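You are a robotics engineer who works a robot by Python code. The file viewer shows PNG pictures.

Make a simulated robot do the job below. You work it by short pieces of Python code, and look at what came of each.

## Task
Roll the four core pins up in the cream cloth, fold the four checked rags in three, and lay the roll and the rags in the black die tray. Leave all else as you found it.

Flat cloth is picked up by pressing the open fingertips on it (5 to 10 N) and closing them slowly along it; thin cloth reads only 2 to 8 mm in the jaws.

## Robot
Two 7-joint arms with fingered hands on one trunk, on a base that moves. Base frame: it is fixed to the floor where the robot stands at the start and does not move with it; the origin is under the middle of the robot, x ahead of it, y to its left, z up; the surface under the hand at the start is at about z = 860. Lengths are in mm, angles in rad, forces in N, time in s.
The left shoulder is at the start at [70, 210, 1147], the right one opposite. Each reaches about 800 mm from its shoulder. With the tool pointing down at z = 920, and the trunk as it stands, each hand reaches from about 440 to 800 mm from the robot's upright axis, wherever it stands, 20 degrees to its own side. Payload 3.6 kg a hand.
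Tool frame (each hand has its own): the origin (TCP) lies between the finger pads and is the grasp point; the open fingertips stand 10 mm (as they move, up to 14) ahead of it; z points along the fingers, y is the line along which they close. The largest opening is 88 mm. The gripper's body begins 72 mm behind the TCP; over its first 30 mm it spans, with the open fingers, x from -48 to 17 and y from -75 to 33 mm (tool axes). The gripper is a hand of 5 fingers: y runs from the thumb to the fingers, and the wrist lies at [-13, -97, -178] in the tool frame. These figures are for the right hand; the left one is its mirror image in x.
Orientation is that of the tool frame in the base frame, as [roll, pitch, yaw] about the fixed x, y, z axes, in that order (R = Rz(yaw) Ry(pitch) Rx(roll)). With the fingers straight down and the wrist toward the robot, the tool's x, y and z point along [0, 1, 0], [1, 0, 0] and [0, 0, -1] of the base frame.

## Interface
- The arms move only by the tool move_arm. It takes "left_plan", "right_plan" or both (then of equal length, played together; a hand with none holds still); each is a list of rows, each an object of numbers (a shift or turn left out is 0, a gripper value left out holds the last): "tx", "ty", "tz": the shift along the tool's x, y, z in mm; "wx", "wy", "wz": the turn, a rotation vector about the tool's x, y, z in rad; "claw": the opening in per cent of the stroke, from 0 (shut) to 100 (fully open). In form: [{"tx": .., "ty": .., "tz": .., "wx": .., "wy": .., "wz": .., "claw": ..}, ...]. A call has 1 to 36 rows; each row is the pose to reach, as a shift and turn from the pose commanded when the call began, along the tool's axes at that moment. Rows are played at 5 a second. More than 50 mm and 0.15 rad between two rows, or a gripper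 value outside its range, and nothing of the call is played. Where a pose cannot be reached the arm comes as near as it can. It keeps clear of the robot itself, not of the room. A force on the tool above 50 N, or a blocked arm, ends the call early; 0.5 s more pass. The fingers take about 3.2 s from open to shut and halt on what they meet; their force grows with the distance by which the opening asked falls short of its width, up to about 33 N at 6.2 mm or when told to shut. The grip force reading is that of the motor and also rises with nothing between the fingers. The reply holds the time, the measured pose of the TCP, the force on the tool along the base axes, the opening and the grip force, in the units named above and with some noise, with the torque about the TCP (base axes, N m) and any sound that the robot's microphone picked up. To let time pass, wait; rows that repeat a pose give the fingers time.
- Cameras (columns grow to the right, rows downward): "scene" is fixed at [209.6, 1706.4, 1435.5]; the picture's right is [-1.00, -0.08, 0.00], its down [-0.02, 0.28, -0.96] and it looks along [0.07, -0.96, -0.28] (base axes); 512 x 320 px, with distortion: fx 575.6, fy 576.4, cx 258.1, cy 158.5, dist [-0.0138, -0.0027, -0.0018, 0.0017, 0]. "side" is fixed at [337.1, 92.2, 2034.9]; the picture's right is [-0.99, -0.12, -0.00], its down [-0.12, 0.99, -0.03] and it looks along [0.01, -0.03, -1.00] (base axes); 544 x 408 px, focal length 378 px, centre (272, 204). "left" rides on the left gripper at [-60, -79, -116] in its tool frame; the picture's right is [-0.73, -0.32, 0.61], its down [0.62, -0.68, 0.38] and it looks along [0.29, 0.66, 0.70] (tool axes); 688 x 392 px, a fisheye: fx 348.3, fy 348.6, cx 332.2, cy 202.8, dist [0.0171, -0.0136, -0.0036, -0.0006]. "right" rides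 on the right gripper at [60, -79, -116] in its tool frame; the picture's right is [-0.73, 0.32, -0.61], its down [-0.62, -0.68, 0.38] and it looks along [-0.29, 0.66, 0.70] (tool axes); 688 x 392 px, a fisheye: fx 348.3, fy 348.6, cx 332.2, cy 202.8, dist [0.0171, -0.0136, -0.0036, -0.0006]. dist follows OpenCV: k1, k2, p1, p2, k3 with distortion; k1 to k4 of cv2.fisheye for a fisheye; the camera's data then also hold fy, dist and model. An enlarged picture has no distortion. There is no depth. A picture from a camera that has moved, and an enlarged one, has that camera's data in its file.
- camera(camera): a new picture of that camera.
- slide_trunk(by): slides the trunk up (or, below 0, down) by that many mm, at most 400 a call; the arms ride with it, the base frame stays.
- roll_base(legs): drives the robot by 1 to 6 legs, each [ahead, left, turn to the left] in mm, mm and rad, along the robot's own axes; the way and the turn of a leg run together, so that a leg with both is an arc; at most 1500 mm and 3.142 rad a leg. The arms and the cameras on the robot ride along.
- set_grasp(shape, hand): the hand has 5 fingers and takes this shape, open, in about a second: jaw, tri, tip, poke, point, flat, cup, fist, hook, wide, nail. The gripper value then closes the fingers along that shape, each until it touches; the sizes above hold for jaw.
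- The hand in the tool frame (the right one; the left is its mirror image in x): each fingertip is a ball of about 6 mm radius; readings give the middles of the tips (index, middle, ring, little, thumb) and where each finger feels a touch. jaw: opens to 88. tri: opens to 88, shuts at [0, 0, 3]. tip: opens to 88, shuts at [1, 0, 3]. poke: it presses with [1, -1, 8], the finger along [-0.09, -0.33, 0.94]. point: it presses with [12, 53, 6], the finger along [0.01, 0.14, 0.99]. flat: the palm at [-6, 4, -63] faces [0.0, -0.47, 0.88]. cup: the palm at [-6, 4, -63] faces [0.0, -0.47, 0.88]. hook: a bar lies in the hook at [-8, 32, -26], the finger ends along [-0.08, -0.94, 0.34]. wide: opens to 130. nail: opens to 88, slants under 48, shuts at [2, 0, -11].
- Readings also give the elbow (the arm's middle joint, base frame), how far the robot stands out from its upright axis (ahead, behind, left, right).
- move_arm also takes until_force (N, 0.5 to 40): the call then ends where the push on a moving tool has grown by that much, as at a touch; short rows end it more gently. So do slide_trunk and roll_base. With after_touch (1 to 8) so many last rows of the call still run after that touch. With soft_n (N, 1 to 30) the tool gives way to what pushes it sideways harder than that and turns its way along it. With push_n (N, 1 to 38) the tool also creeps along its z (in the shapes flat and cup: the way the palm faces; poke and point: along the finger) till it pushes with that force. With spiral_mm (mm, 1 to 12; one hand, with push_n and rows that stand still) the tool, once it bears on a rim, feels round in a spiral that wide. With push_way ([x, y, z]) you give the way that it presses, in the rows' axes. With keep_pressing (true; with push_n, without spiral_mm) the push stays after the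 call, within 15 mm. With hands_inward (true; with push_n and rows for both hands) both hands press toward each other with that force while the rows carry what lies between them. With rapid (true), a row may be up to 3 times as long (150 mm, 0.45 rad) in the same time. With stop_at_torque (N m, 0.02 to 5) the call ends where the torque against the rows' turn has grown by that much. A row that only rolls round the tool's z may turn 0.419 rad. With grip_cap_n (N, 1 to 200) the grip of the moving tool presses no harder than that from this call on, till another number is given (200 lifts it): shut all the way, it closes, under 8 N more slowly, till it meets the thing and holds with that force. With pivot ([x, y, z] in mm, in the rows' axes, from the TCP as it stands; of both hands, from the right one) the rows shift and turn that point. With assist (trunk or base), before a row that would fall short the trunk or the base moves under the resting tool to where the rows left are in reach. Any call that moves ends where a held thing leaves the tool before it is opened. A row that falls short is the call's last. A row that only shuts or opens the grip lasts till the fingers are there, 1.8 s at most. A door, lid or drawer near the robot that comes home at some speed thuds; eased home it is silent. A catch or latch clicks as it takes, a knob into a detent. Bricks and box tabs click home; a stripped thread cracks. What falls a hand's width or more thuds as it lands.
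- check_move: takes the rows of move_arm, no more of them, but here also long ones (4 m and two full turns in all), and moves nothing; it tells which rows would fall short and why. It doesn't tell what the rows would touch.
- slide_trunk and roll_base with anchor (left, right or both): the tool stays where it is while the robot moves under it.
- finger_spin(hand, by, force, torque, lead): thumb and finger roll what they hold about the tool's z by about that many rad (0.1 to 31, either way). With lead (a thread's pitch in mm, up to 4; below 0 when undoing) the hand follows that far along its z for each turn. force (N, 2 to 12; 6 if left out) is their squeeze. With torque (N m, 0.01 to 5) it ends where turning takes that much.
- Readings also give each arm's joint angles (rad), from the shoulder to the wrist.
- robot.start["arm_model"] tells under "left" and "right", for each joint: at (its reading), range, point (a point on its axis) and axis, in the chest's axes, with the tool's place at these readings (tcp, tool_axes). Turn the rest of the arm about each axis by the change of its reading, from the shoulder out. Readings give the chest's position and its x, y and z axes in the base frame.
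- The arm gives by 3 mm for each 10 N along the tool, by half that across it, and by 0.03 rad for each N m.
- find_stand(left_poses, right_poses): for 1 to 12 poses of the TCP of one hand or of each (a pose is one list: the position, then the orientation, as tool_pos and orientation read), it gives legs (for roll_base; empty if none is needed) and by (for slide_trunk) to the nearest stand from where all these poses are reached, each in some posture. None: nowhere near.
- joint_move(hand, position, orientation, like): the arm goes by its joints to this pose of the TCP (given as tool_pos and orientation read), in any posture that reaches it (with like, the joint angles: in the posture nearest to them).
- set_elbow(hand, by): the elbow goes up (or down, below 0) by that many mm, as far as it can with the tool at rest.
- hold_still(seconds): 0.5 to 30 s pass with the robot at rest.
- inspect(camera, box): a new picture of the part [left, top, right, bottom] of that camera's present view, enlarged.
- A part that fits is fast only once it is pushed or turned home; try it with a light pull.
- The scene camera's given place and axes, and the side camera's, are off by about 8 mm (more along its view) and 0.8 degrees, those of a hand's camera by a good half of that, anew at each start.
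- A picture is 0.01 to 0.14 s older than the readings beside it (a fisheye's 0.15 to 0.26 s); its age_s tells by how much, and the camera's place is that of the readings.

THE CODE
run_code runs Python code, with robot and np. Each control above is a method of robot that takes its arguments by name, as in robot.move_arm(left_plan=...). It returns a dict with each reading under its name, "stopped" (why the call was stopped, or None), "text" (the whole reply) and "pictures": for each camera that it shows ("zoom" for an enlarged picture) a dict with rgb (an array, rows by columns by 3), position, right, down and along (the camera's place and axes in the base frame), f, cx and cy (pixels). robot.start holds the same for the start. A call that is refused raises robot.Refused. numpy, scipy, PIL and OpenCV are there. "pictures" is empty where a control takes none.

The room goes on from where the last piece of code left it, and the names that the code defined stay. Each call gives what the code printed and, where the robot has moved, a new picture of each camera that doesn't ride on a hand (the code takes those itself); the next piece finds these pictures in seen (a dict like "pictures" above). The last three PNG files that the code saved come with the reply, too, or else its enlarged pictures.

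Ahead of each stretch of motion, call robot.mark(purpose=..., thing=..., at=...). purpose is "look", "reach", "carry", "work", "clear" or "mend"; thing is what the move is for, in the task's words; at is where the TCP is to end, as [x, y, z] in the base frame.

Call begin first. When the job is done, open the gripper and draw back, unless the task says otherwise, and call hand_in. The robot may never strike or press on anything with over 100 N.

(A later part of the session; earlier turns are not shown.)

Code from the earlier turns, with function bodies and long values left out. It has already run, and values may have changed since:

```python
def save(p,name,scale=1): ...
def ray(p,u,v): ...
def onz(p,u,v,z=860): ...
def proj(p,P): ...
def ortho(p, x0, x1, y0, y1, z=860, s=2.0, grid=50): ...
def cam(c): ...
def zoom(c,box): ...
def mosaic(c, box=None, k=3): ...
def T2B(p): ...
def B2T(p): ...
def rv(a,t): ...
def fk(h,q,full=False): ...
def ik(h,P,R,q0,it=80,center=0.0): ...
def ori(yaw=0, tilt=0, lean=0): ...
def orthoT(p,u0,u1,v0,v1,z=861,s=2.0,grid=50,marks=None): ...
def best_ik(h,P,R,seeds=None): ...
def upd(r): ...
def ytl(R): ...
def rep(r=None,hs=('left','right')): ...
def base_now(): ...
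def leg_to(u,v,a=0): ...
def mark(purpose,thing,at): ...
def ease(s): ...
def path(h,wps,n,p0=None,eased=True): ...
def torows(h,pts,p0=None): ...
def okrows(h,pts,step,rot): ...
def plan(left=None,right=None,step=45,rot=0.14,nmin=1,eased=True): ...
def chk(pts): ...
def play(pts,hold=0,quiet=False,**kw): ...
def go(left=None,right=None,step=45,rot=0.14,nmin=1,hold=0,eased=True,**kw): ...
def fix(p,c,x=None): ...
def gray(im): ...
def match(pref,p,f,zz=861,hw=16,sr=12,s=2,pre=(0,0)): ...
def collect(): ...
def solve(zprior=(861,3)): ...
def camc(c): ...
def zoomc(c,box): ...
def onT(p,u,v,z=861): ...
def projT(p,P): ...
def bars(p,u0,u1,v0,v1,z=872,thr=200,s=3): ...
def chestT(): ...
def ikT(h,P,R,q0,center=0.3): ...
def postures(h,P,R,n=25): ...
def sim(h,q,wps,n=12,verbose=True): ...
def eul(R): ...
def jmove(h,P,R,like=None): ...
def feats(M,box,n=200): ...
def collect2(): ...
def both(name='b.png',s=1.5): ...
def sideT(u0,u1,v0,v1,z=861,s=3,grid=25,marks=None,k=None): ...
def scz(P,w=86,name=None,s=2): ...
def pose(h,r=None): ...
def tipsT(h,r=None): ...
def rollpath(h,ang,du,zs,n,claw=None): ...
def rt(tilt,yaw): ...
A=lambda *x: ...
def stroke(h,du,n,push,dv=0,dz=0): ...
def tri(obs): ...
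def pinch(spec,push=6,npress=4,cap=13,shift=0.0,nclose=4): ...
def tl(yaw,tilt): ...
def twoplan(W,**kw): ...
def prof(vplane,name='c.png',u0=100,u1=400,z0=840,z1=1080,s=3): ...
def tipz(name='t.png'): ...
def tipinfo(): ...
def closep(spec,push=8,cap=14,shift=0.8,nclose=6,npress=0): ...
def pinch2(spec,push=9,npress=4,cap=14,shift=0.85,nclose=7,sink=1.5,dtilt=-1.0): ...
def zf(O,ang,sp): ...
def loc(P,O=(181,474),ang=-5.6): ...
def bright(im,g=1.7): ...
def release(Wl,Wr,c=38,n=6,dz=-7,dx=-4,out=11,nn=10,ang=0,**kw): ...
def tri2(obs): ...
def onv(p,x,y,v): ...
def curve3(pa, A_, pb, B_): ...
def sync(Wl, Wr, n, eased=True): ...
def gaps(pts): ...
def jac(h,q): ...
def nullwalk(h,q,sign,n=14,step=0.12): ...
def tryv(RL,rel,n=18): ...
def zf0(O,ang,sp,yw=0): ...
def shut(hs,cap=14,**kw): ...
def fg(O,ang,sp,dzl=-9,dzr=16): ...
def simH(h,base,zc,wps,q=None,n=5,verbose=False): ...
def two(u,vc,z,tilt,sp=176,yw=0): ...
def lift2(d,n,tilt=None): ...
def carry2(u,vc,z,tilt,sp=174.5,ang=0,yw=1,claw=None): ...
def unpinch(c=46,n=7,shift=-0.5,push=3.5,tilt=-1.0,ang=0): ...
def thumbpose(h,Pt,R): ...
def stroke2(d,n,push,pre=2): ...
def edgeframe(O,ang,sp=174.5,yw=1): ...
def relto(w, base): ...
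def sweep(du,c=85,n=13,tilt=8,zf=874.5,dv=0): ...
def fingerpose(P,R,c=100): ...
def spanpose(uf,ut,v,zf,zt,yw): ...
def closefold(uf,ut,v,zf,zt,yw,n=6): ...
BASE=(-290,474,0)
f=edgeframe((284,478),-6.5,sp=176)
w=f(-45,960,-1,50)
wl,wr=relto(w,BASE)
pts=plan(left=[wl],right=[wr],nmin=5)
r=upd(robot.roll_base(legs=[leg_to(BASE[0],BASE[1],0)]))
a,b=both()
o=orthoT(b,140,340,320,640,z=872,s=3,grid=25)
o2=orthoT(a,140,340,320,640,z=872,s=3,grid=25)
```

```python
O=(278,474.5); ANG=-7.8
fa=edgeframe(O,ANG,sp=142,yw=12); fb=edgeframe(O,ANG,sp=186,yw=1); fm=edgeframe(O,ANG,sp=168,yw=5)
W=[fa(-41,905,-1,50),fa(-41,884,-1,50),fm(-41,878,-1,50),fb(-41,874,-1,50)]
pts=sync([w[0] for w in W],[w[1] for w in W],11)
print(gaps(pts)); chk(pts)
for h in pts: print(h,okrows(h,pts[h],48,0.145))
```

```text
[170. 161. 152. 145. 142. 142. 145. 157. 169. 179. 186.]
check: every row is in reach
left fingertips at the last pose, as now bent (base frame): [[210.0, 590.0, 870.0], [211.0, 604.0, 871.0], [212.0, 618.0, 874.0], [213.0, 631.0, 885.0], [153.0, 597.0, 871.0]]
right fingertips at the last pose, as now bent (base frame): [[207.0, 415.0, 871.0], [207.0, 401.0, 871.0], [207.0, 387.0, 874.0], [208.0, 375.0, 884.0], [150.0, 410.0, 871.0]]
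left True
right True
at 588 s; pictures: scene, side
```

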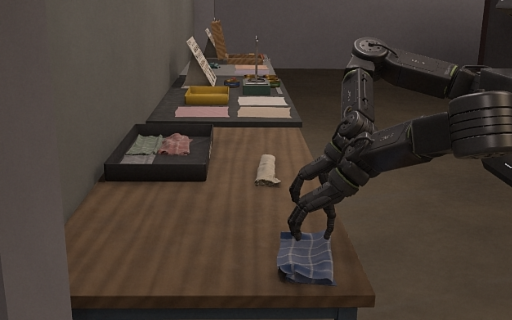

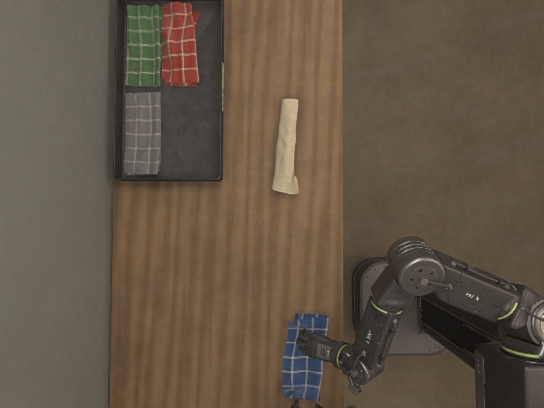

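```python
mark('reach','blue checked rag',(238,480,874))
play(pts)
a,b=both()
prof(605,name='c.png',u0=150,u1=350,z0=845,z1=935,s=5)
print(tipsT('left'),tipsT('right'))
o=orthoT(b,140,340,320,640,z=868,s=3,grid=25); o2=orthoT(a,140,340,320,640,z=868,s=3,grid=25)
save(np.vstack([o2,o]),'a.png')
```

```text
t 590.8 stopped: None
  left [249.9 570.6 874.4] ytl [-8.8 -0.9  0. ] F [-1.  -0.8  0.7] w 44.4 gf 0.0 q [1.59, 0.56, -2.09, 1.81, 0.69, -0.91, 1.55]
  right [225.1 386.9 873.7] ytl [-6.7 -0.7  0.1] F [0.5 0.5 0.3] w 44.1 gf 0.1 q [1.67, 0.49, -2.19, 1.91, 0.7, -1.12, 1.93]
  | left joints allow a turn about the tool's z of: [0.698, -1.92] | right joints allow a turn about the tool's z of: [1.745, -1.047] | stops so far: 1
[[276.9 561.3 870.8]
 [279.3 575.1 871.2]
 [282.1 588.4 875.6]
 [284.3 601.9 886.2]
 [221.5 575.6 872.2]] [[253.3 388.1 871.4]
 [251.9 375.  871.1]
 [249.7 360.7 873.2]
 [250.  348.5 884.4]
 [195.9 390.3 871.1]]
at 591 s; pictures: scene, side, b.png, c.png, a.png
```

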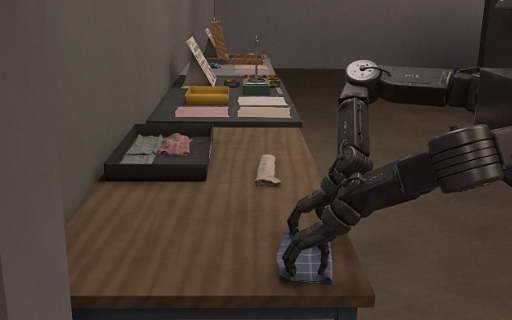

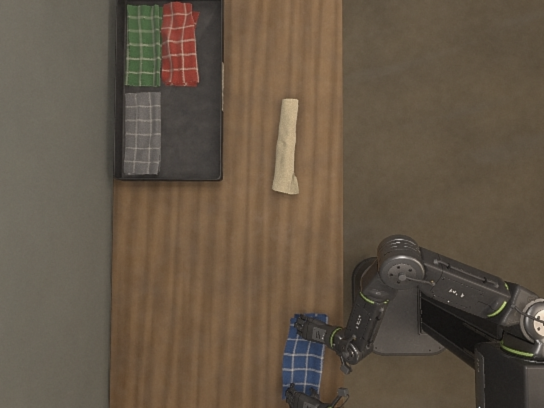

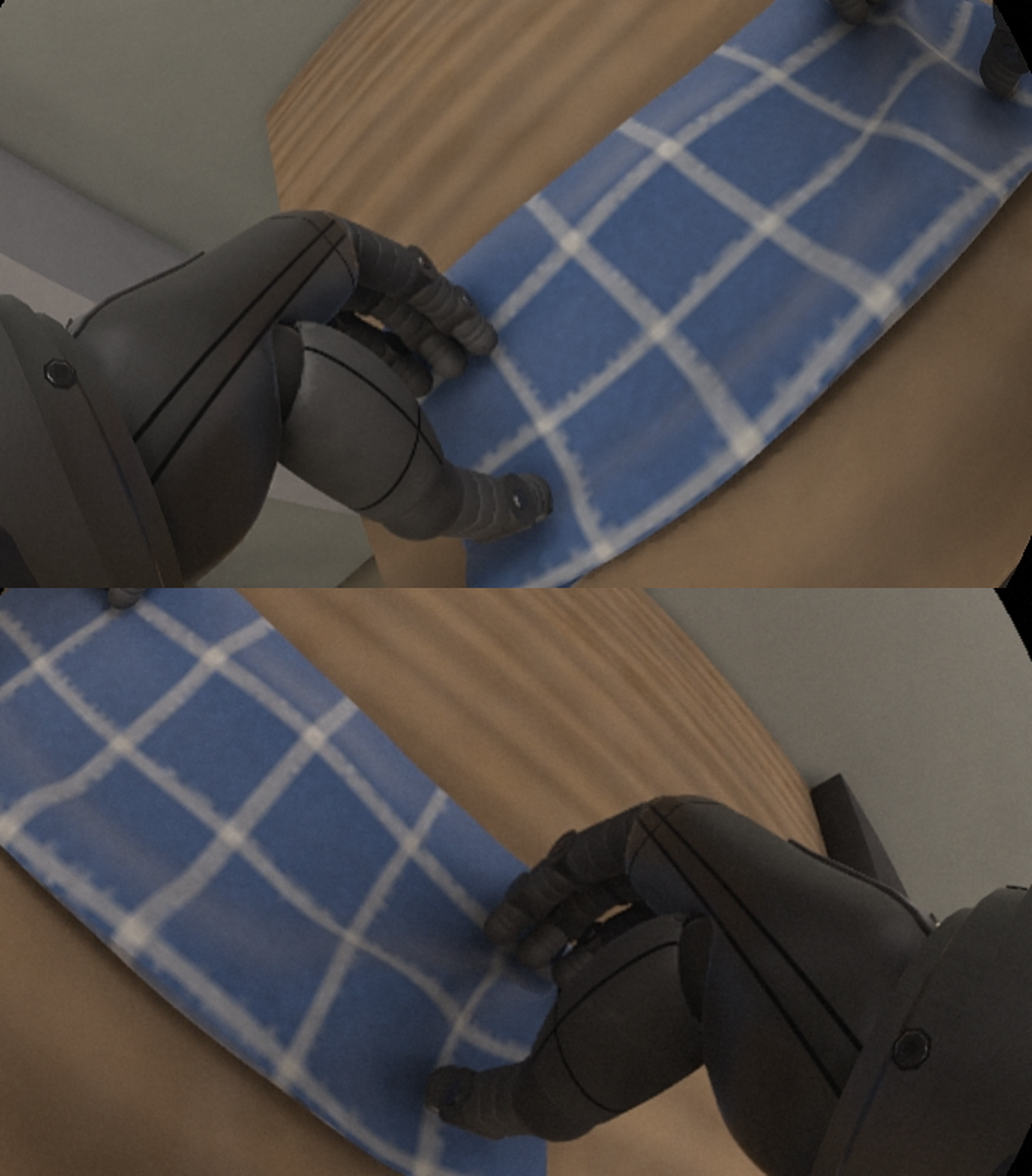

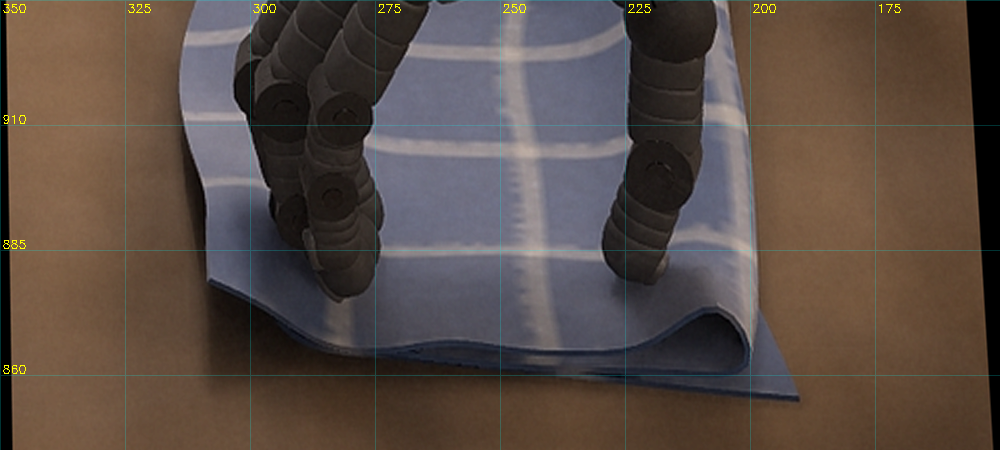

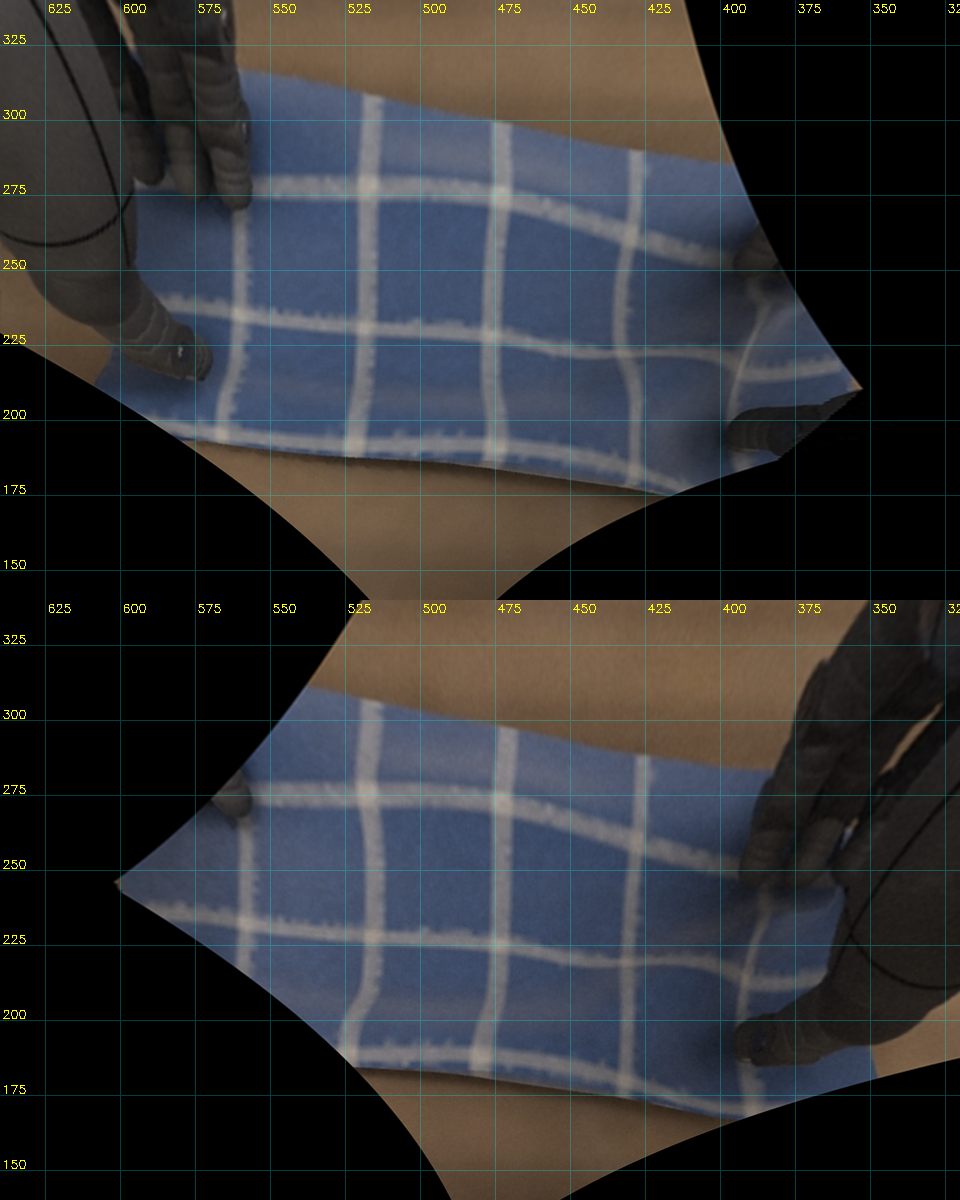

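```python
mark('reach','blue checked rag',(257,477,870))
w=fb(-41,872,-1,50)
r=pinch2({'left':(w[0][0],w[0][1]),'right':(w[1][0],w[1][1])},push=9,npress=3,cap=14,shift=0.85,nclose=8,sink=1.5,dtilt=-1)
both(); prof(605,name='c.png',u0=150,u1=350,z0=845,z1=935,s=5)
```

```text
t 594.0 stopped: None
  left [267.3 568.9 867.8] ytl [-9.  -2.2 -0.1] F [-3.9 -1.5 10.4] w 12.6 gf 14.0 q [1.57, 0.53, -2.07, 1.72, 0.69, -0.87, 1.52]
  right [242. 386. 867.] ytl [-7.  -2.4  0.1] F [-1.8  1.2 10.2] w 11.1 gf 13.5 q [1.64, 0.48, -2.17, 1.83, 0.68, -1.1, 1.91]
  | left_mean force: [-3.7, -1.59, 10.25] | right_mean force: [-2.63, 1.12, 10.34] | left joints allow a turn about the tool's z of: [0.698, -1.745] | right joints allow a turn about the tool's z of: [1.571, -1.047] | stops so far: 1
at 594 s; pictures: scene, side, b.png, c.png
```

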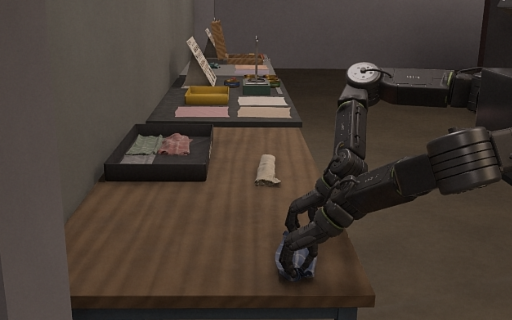

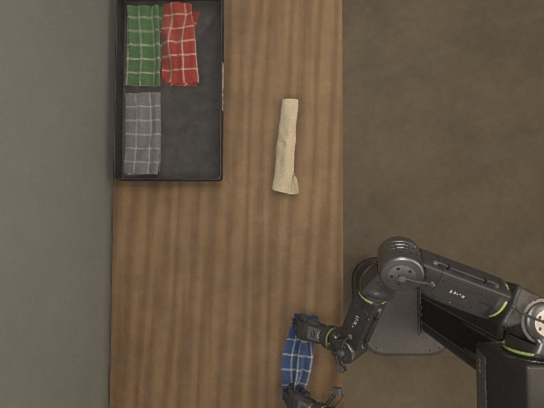

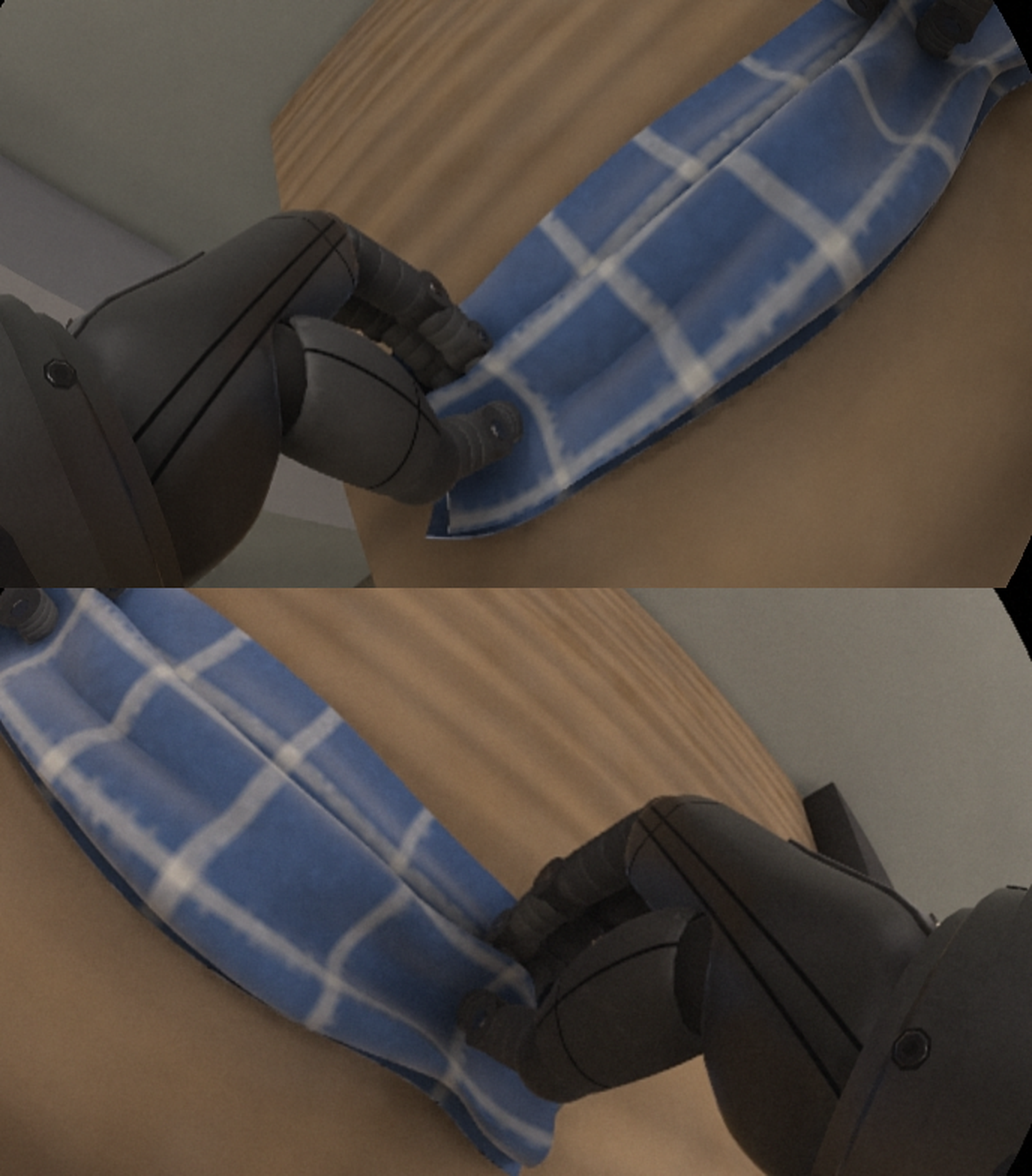

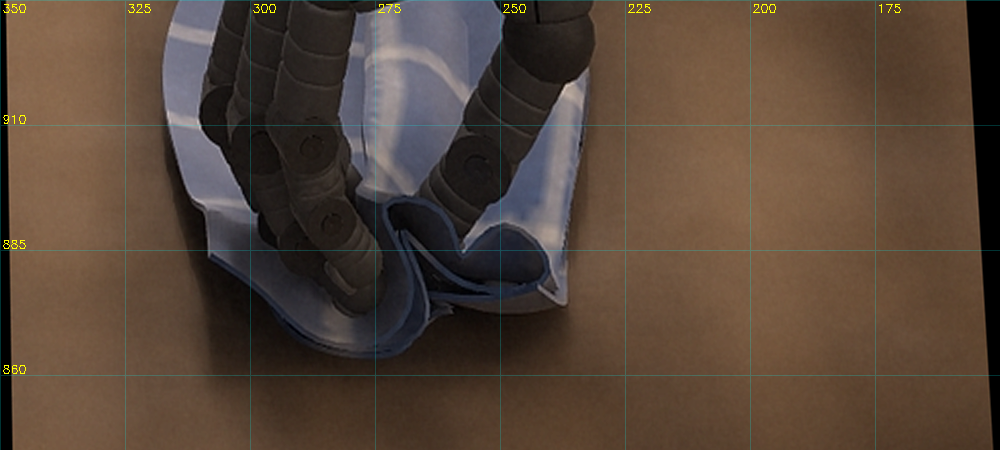

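```python
mark('carry','blue checked rag',(620,-208,880))
play(lift2((-4,0,38),5))
both(); prof(605,name='c.png',u0=150,u1=350,z0=845,z1=965,s=5)
```

```text
t 596.1 stopped: None
  left [264.5 569.7 905.5] ytl [-8.9 -1.9  0. ] F [ 0.1 -0.1 -0.5] w 7.3 gf 14.5 q [1.64, 0.57, -2.05, 1.8, 0.76, -0.92, 1.48]
  right [239.  385.8 904. ] ytl [-7.  -2.1  0.1] F [ 0.6  0.4 -0.3] w 6.1 gf 14.0 q [1.71, 0.51, -2.14, 1.91, 0.75, -1.15, 1.87]
  | left joints allow a turn about the tool's z of: [0.524, -1.745] | right joints allow a turn about the tool's z of: [1.571, -0.873] | stops so far: 1
at 596 s; pictures: scene, side, b.png, c.png
```

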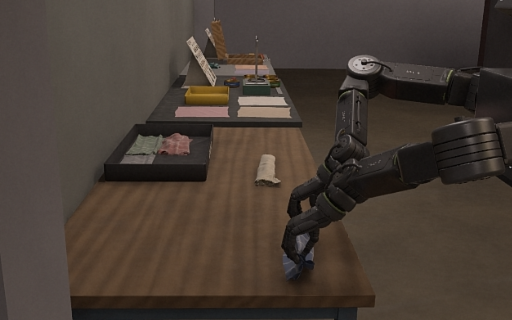

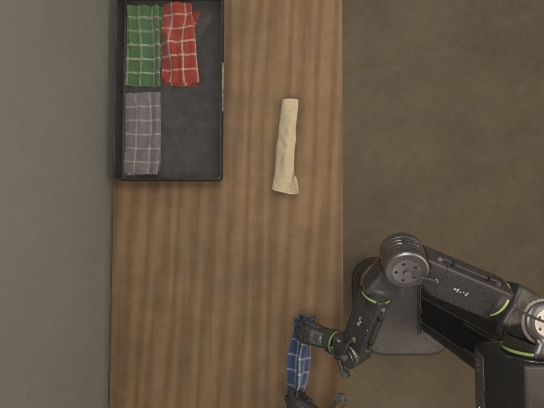

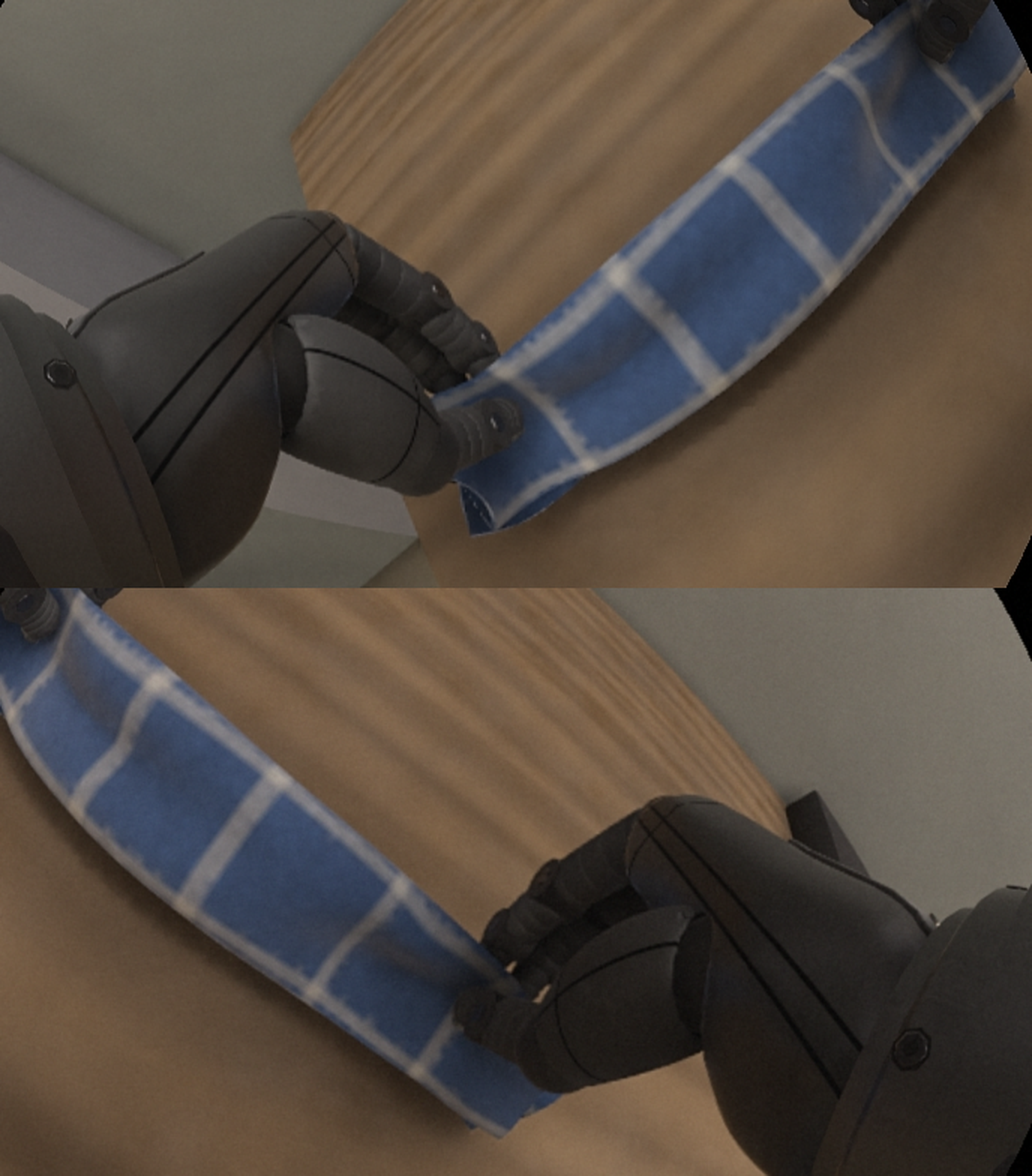

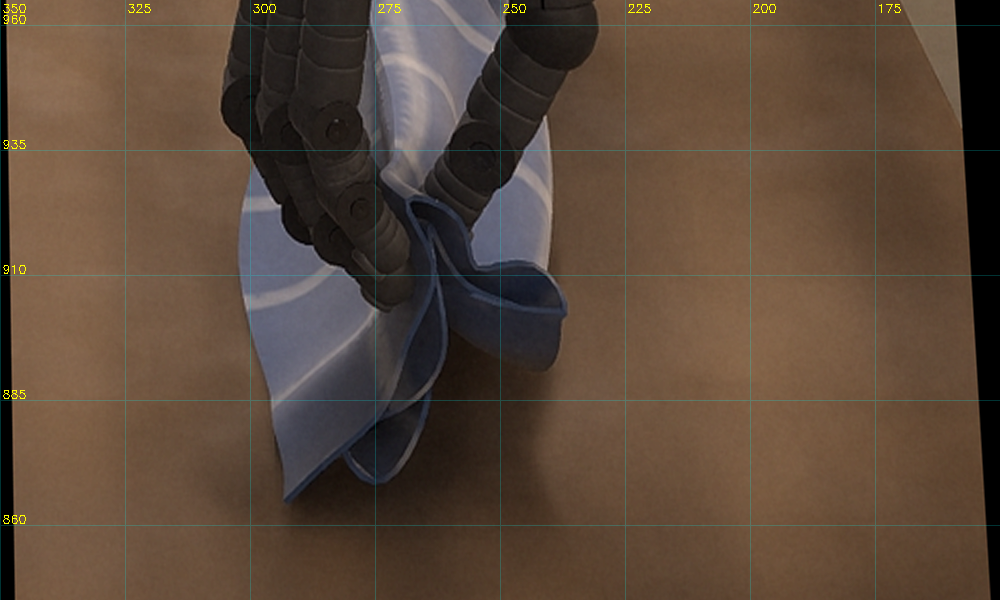

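```python
BASE=(30,-214,0)
w=carry2(590,-214,1005,-15,sp=185)
wl,wr=relto(w,BASE)
pl,Rl=pose('left'); pr,Rr=pose('right')
pts=sync([(pl+A(0,0,35),rv([0,1,0],np.radians(-3))@Rl),wl],[(pr+A(0,0,35),rv([0,1,0],np.radians(-3))@Rr),wr],8)
print(gaps(pts)); c=chk(pts)
for h,i in (('left',0),('right',1)):
    print(simH(h,BASE,1206,[carry2(590,-214,1005,-15,185)[i],carry2(640,-214,930,-15,185)[i],carry2(625,-214,880,-2,185)[i],carry2(640,-214,880,8,185)[i]]))
if 'every row' in c['text']:
    play(pts)
    both(); prof(605,name='c.png',u0=170,u1=370,z0=880,z1=1050,s=4)
```

```text
[186. 186. 186. 185. 185. 185. 185. 185.]
check: every row is in reach
left fingertips at the last pose, as now bent (base frame): [[209.0, 601.0, 1004.0], [206.0, 615.0, 1005.0], [200.0, 630.0, 1005.0], [197.0, 641.0, 1017.0], [194.0, 603.0, 1003.0]]
right fingertips at the last pose, as now bent (base frame): [[231.0, 430.0, 1004.0], [232.0, 415.0, 1005.0], [229.0, 399.0, 1006.0], [229.0, 387.0, 1016.0], [217.0, 424.0, 1003.0]]
[(np.float64(0.0), 0.22, 2.01), (np.float64(0.0), 0.25, 1.73), (np.float64(0.0), 0.35, 1.59), (np.float64(0.0), 0.38, 1.38)]
[(np.float64(0.0), 0.24, 2.01), (np.float64(0.0), 0.26, 1.72), (np.float64(0.0), 0.35, 1.59), (np.float64(0.0), 0.38, 1.37)]
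t 598.3 stopped: None
  left [ 266.8  578.5 1004.5] ytl [ -0.4 -15.    0.4] F [ 0.3 -0.4 -1. ] w 4.3 gf 13.6 q [1.78, 0.64, -1.97, 2.02, 0.64, -1.19, 1.68]
  right [ 269.6  393.6 1004.7] ytl [  1.5 -15.   -0.3] F [-0.5 -0.7 -0.1] w 6.3 gf 14.0 q [1.89, 0.58, -2.1, 2.01, 0.66, -1.13, 1.78]
  | left joints allow a turn about the tool's z of: [0.873, -1.92] | right joints allow a turn about the tool's z of: [1.92, -0.873] | stops so far: 1
at 599 s; pictures: scene, side, b.png, c.png
```

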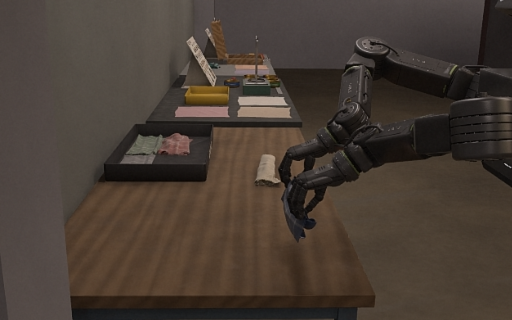

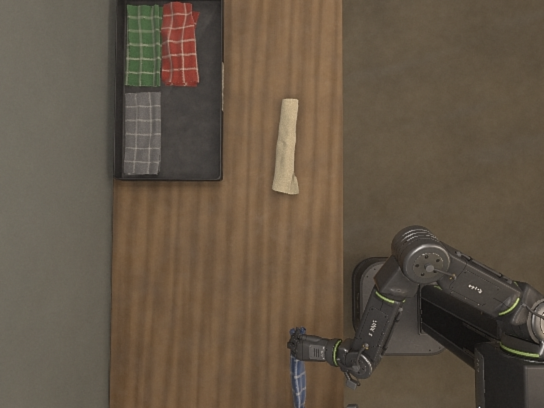

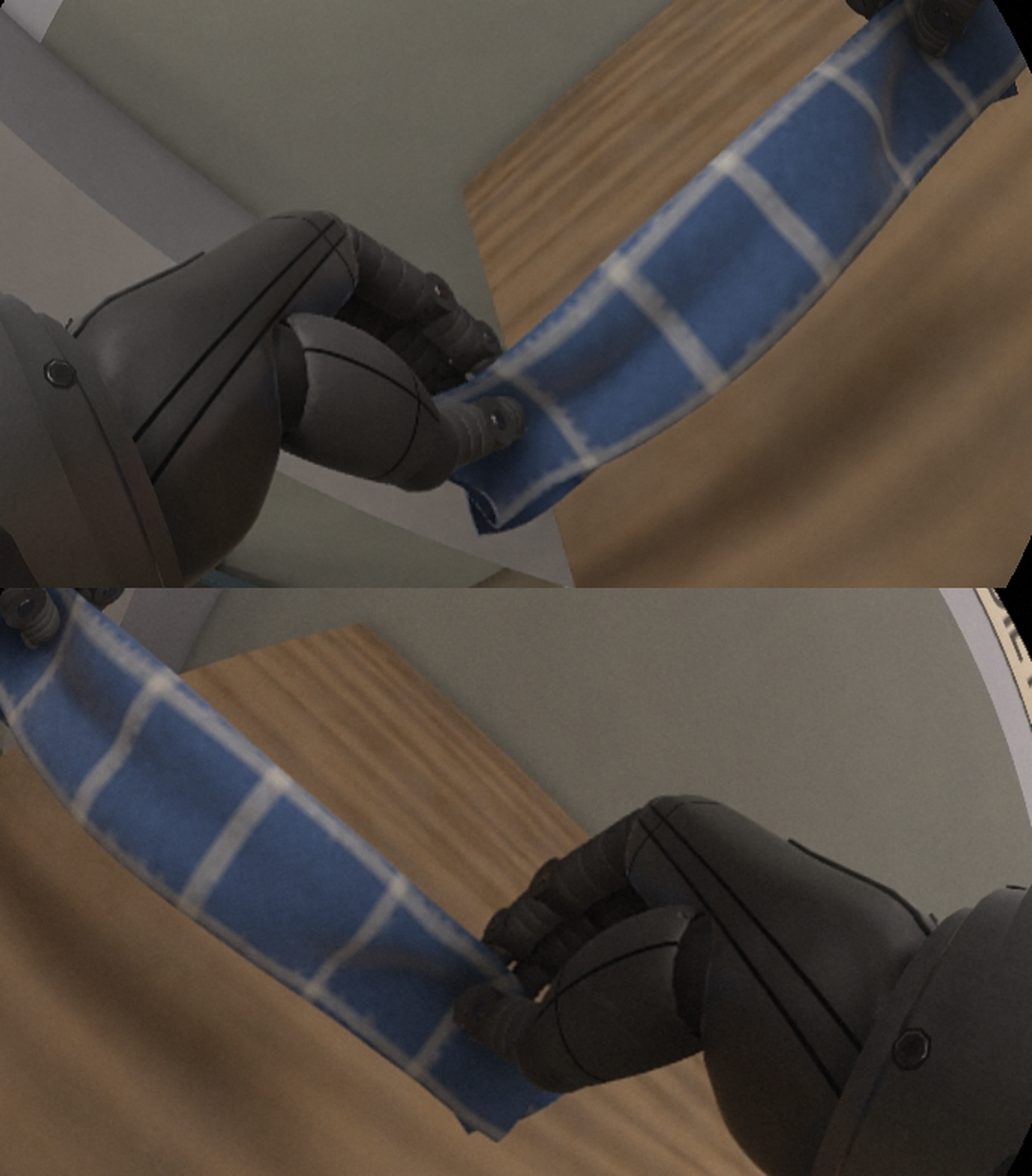

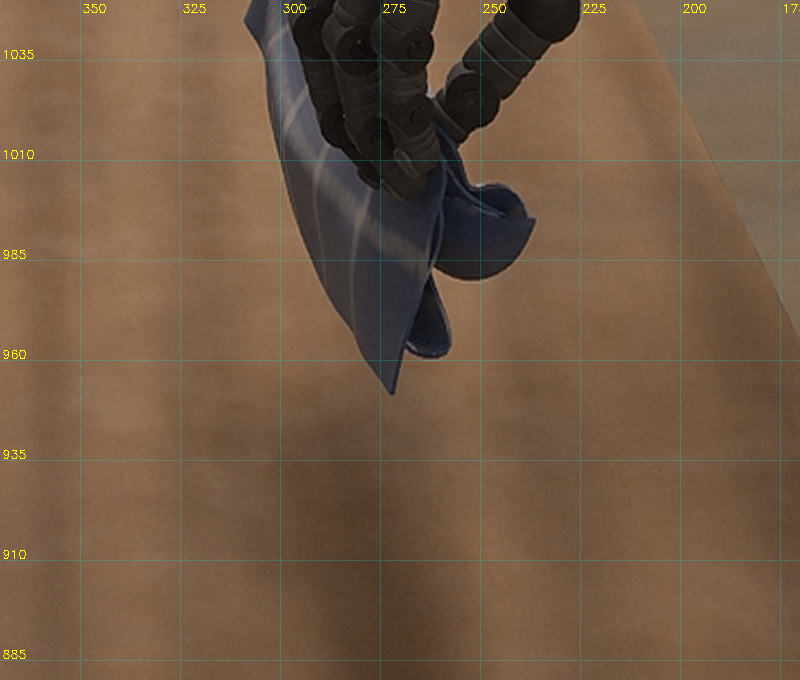

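```python
r=upd(robot.roll_base(legs=[leg_to(BASE[0],BASE[1],0)])); rep(r); print(base_now())
a,b=both()
o=orthoT(b,480,830,-400,-40,z=868,s=2,grid=25); o2=orthoT(a,480,830,-400,-40,z=868,s=2,grid=25)
save(np.hstack([o2,o]),'a.png')
prof(-120,name='c.png',u0=480,u1=760,z0=880,z1=1050,s=4)
```

```text
t 603.1 stopped: None
  left [ 587.5 -117.1 1005.1] ytl [ -0.8 -15.    0.4] F [ 0.7 -0.1 -1. ] w 3.9 gf 14.3 q [1.78, 0.64, -1.97, 2.02, 0.64, -1.19, 1.68]
  right [ 588.6 -301.9 1005.4] ytl [  1.1 -15.   -0.3] F [ 0.6 -0.4  0.2] w 6.3 gf 13.9 q [1.89, 0.58, -2.1, 2.01, 0.66, -1.13, 1.78]
  | stops so far: 1
(np.float64(23.34061601754566), np.float64(-214.0720337734976), np.float64(0.004335253254075674))
at 603 s; pictures: scene, side, b.png, a.png, c.png
```

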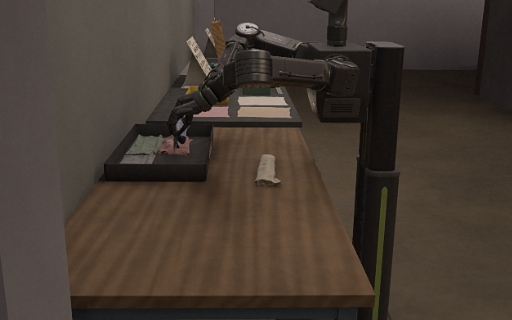

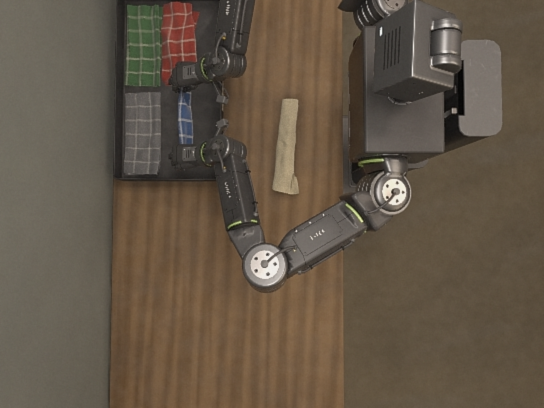

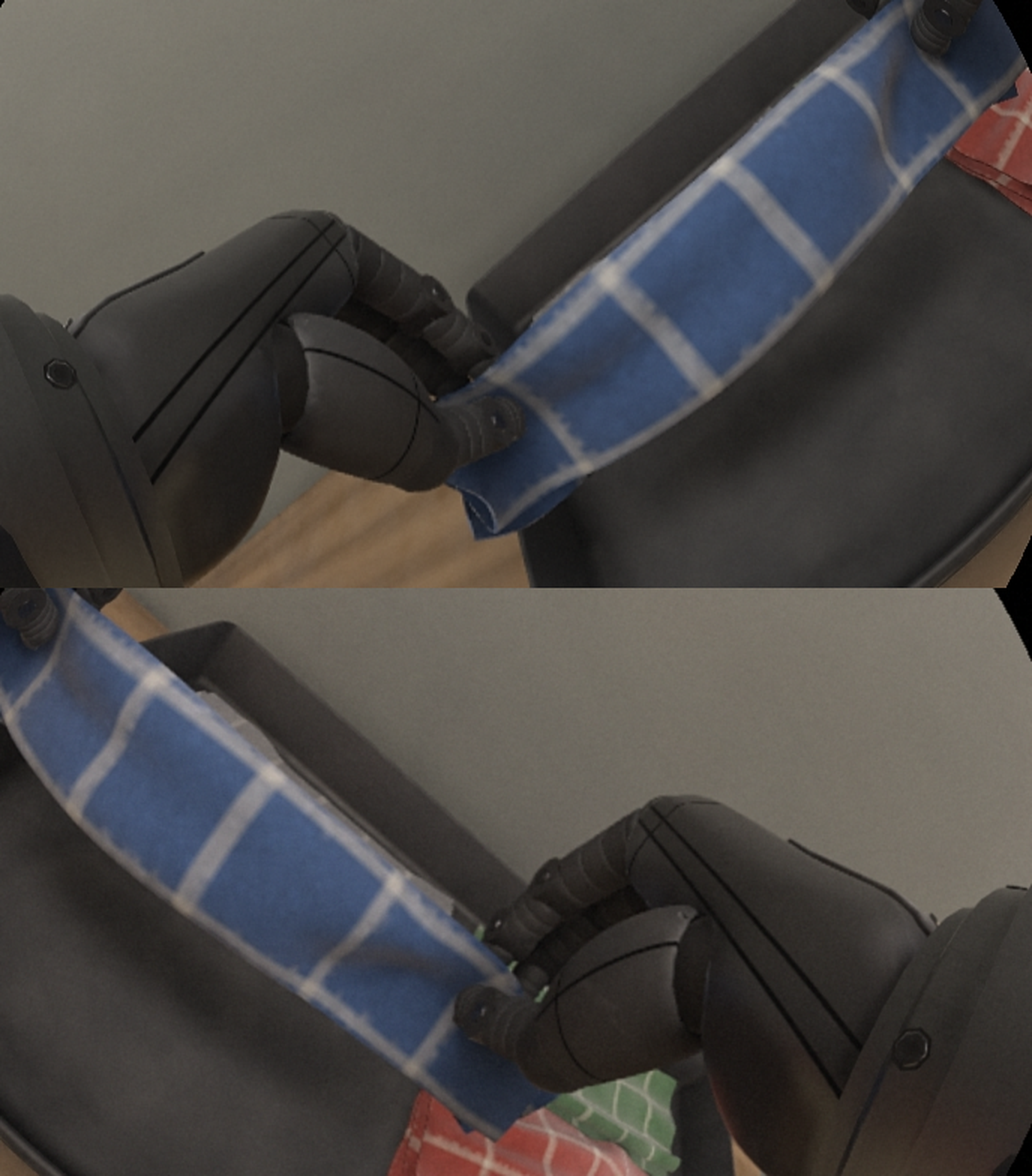

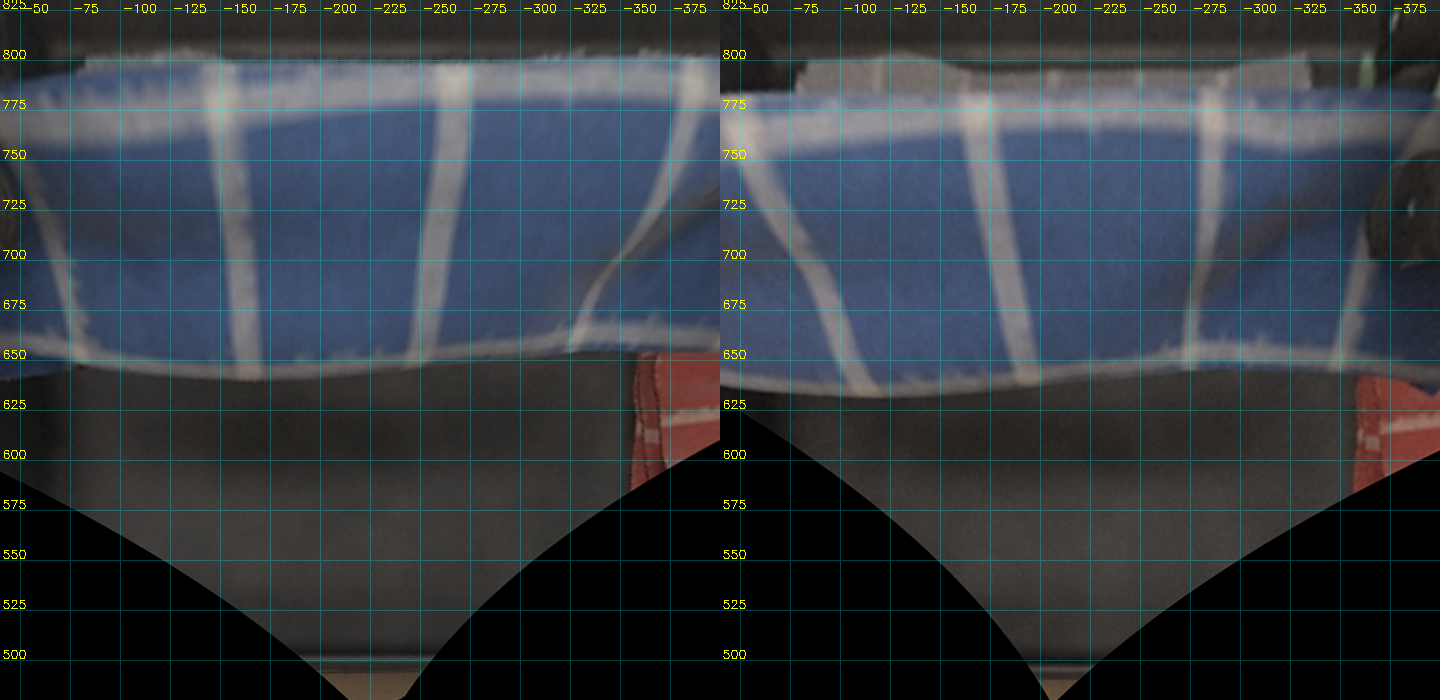

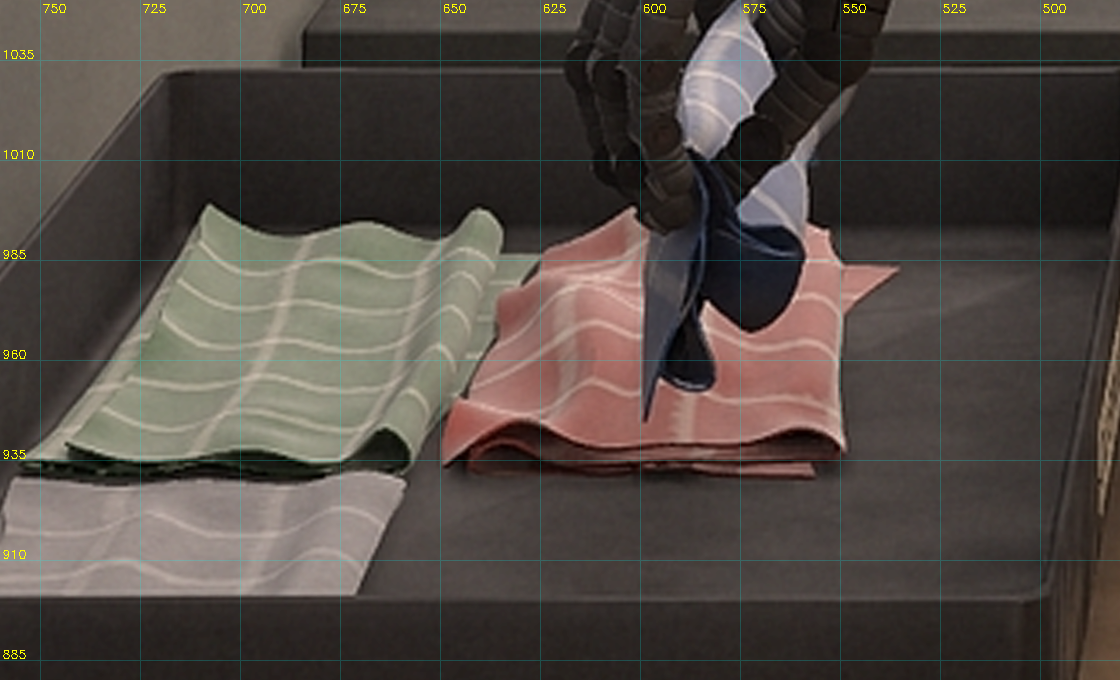

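```python
mark('carry','blue checked rag',(600,-214,880))
W=[carry2(u,-214,z,t,185) for u,z,t in ((655,958,-15),(664,940,-15),(648,925,-16),(614,906,-15))]
pts=sync([w[0] for w in W],[w[1] for w in W],11)
c=chk(pts)
if 'every row' in c['text']:
    play(pts)
    both(); prof(-300,name='c.png',u0=500,u1=760,z0=850,z1=980,s=4)
```

```text
check: every row is in reach
left fingertips at the last pose, as now bent (base frame): [[636.0, -54.0, 904.0], [632.0, -41.0, 905.0], [626.0, -26.0, 907.0], [623.0, -14.0, 918.0], [621.0, -53.0, 904.0]]
right fingertips at the last pose, as now bent (base frame): [[657.0, -226.0, 905.0], [657.0, -242.0, 905.0], [653.0, -257.0, 907.0], [653.0, -269.0, 917.0], [642.0, -231.0, 904.0]]
t 606.0 stopped: None
  left [ 614.9 -122.1  905.5] ytl [ -1.4 -14.8   0.5] F [ 0.9 -0.1 -1. ] w 3.9 gf 13.7 q [1.56, 0.55, -2.03, 1.8, 0.42, -1.07, 1.76]
  right [ 614.8 -307.2  905.5] ytl [  1.1 -14.9  -0.2] F [0.3 0.5 0.7] w 6.3 gf 14.0 q [1.66, 0.51, -2.15, 1.8, 0.44, -1.03, 1.87]
  | left joints allow a turn about the tool's z of: [2.793, -2.094] | right joints allow a turn about the tool's z of: [2.094, -2.793] | stops so far: 1
at 606 s; pictures: scene, side, b.png, c.png
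```

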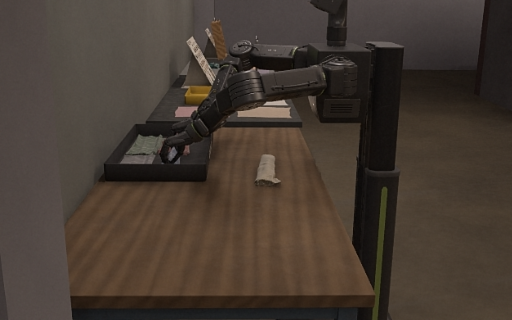

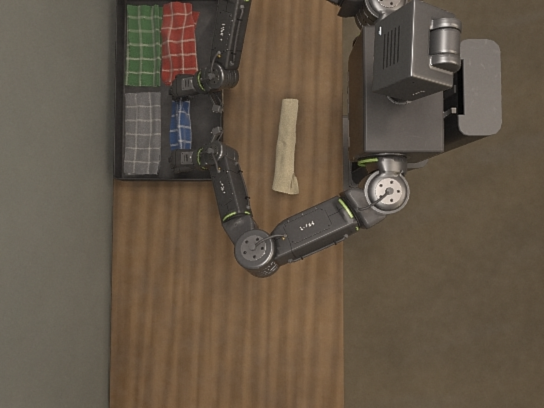

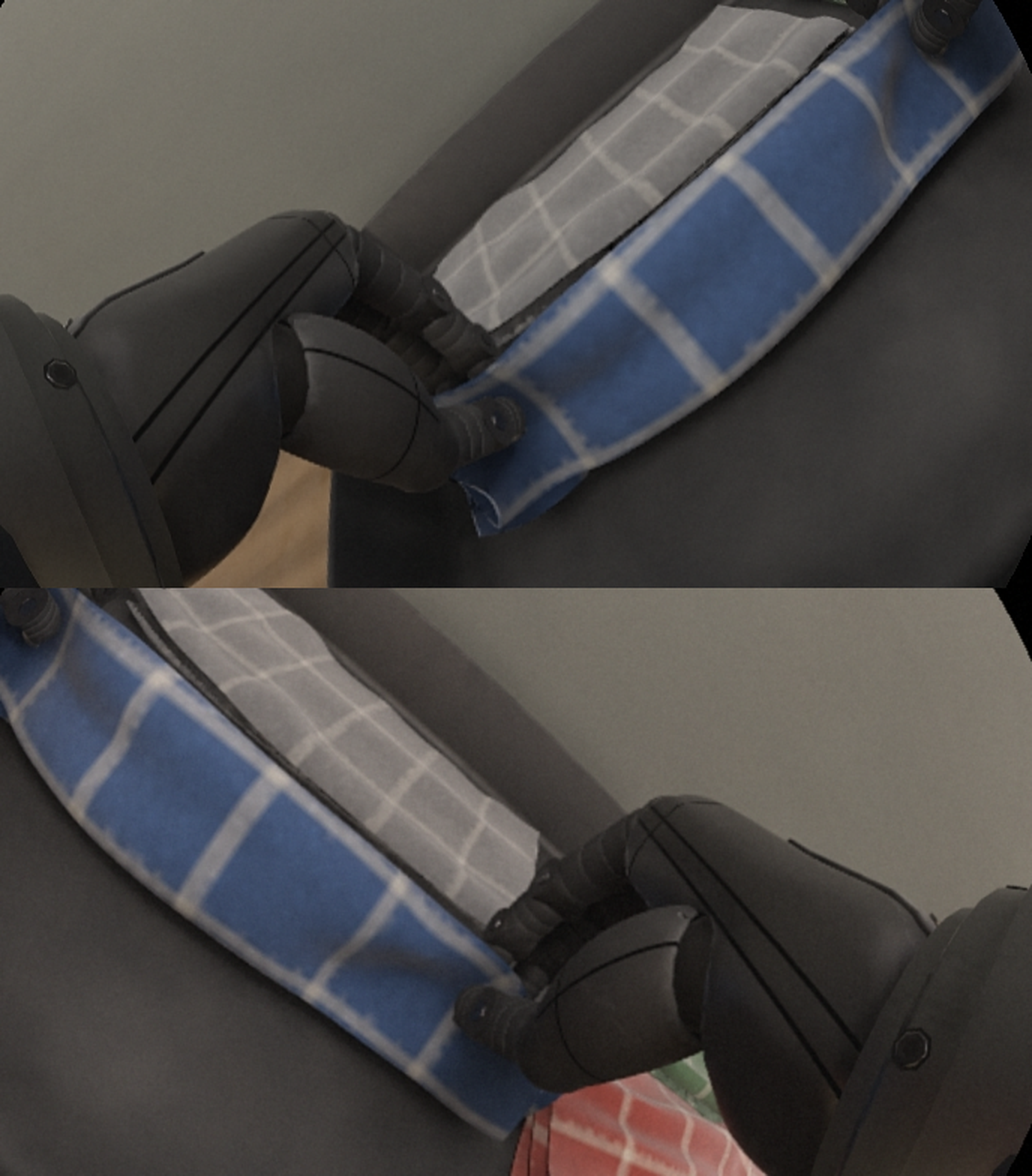

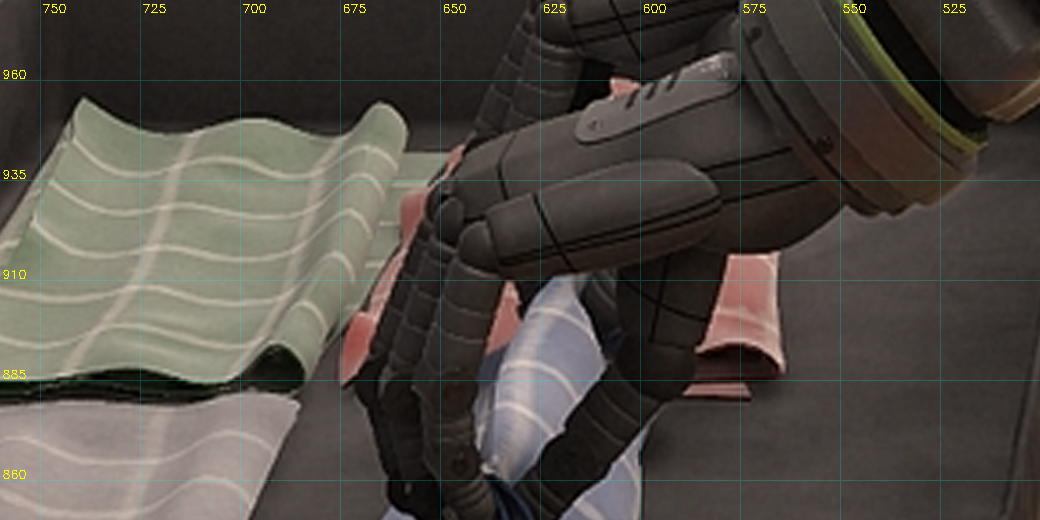

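```python
save(sideT(520,760,-380,-40,z=872,s=3,grid=25),'a.png')
prof(-100,name='c.png',u0=520,u1=720,z0=870,z1=980,s=5)
```

```text
at 606 s; pictures: a.png, c.png
```

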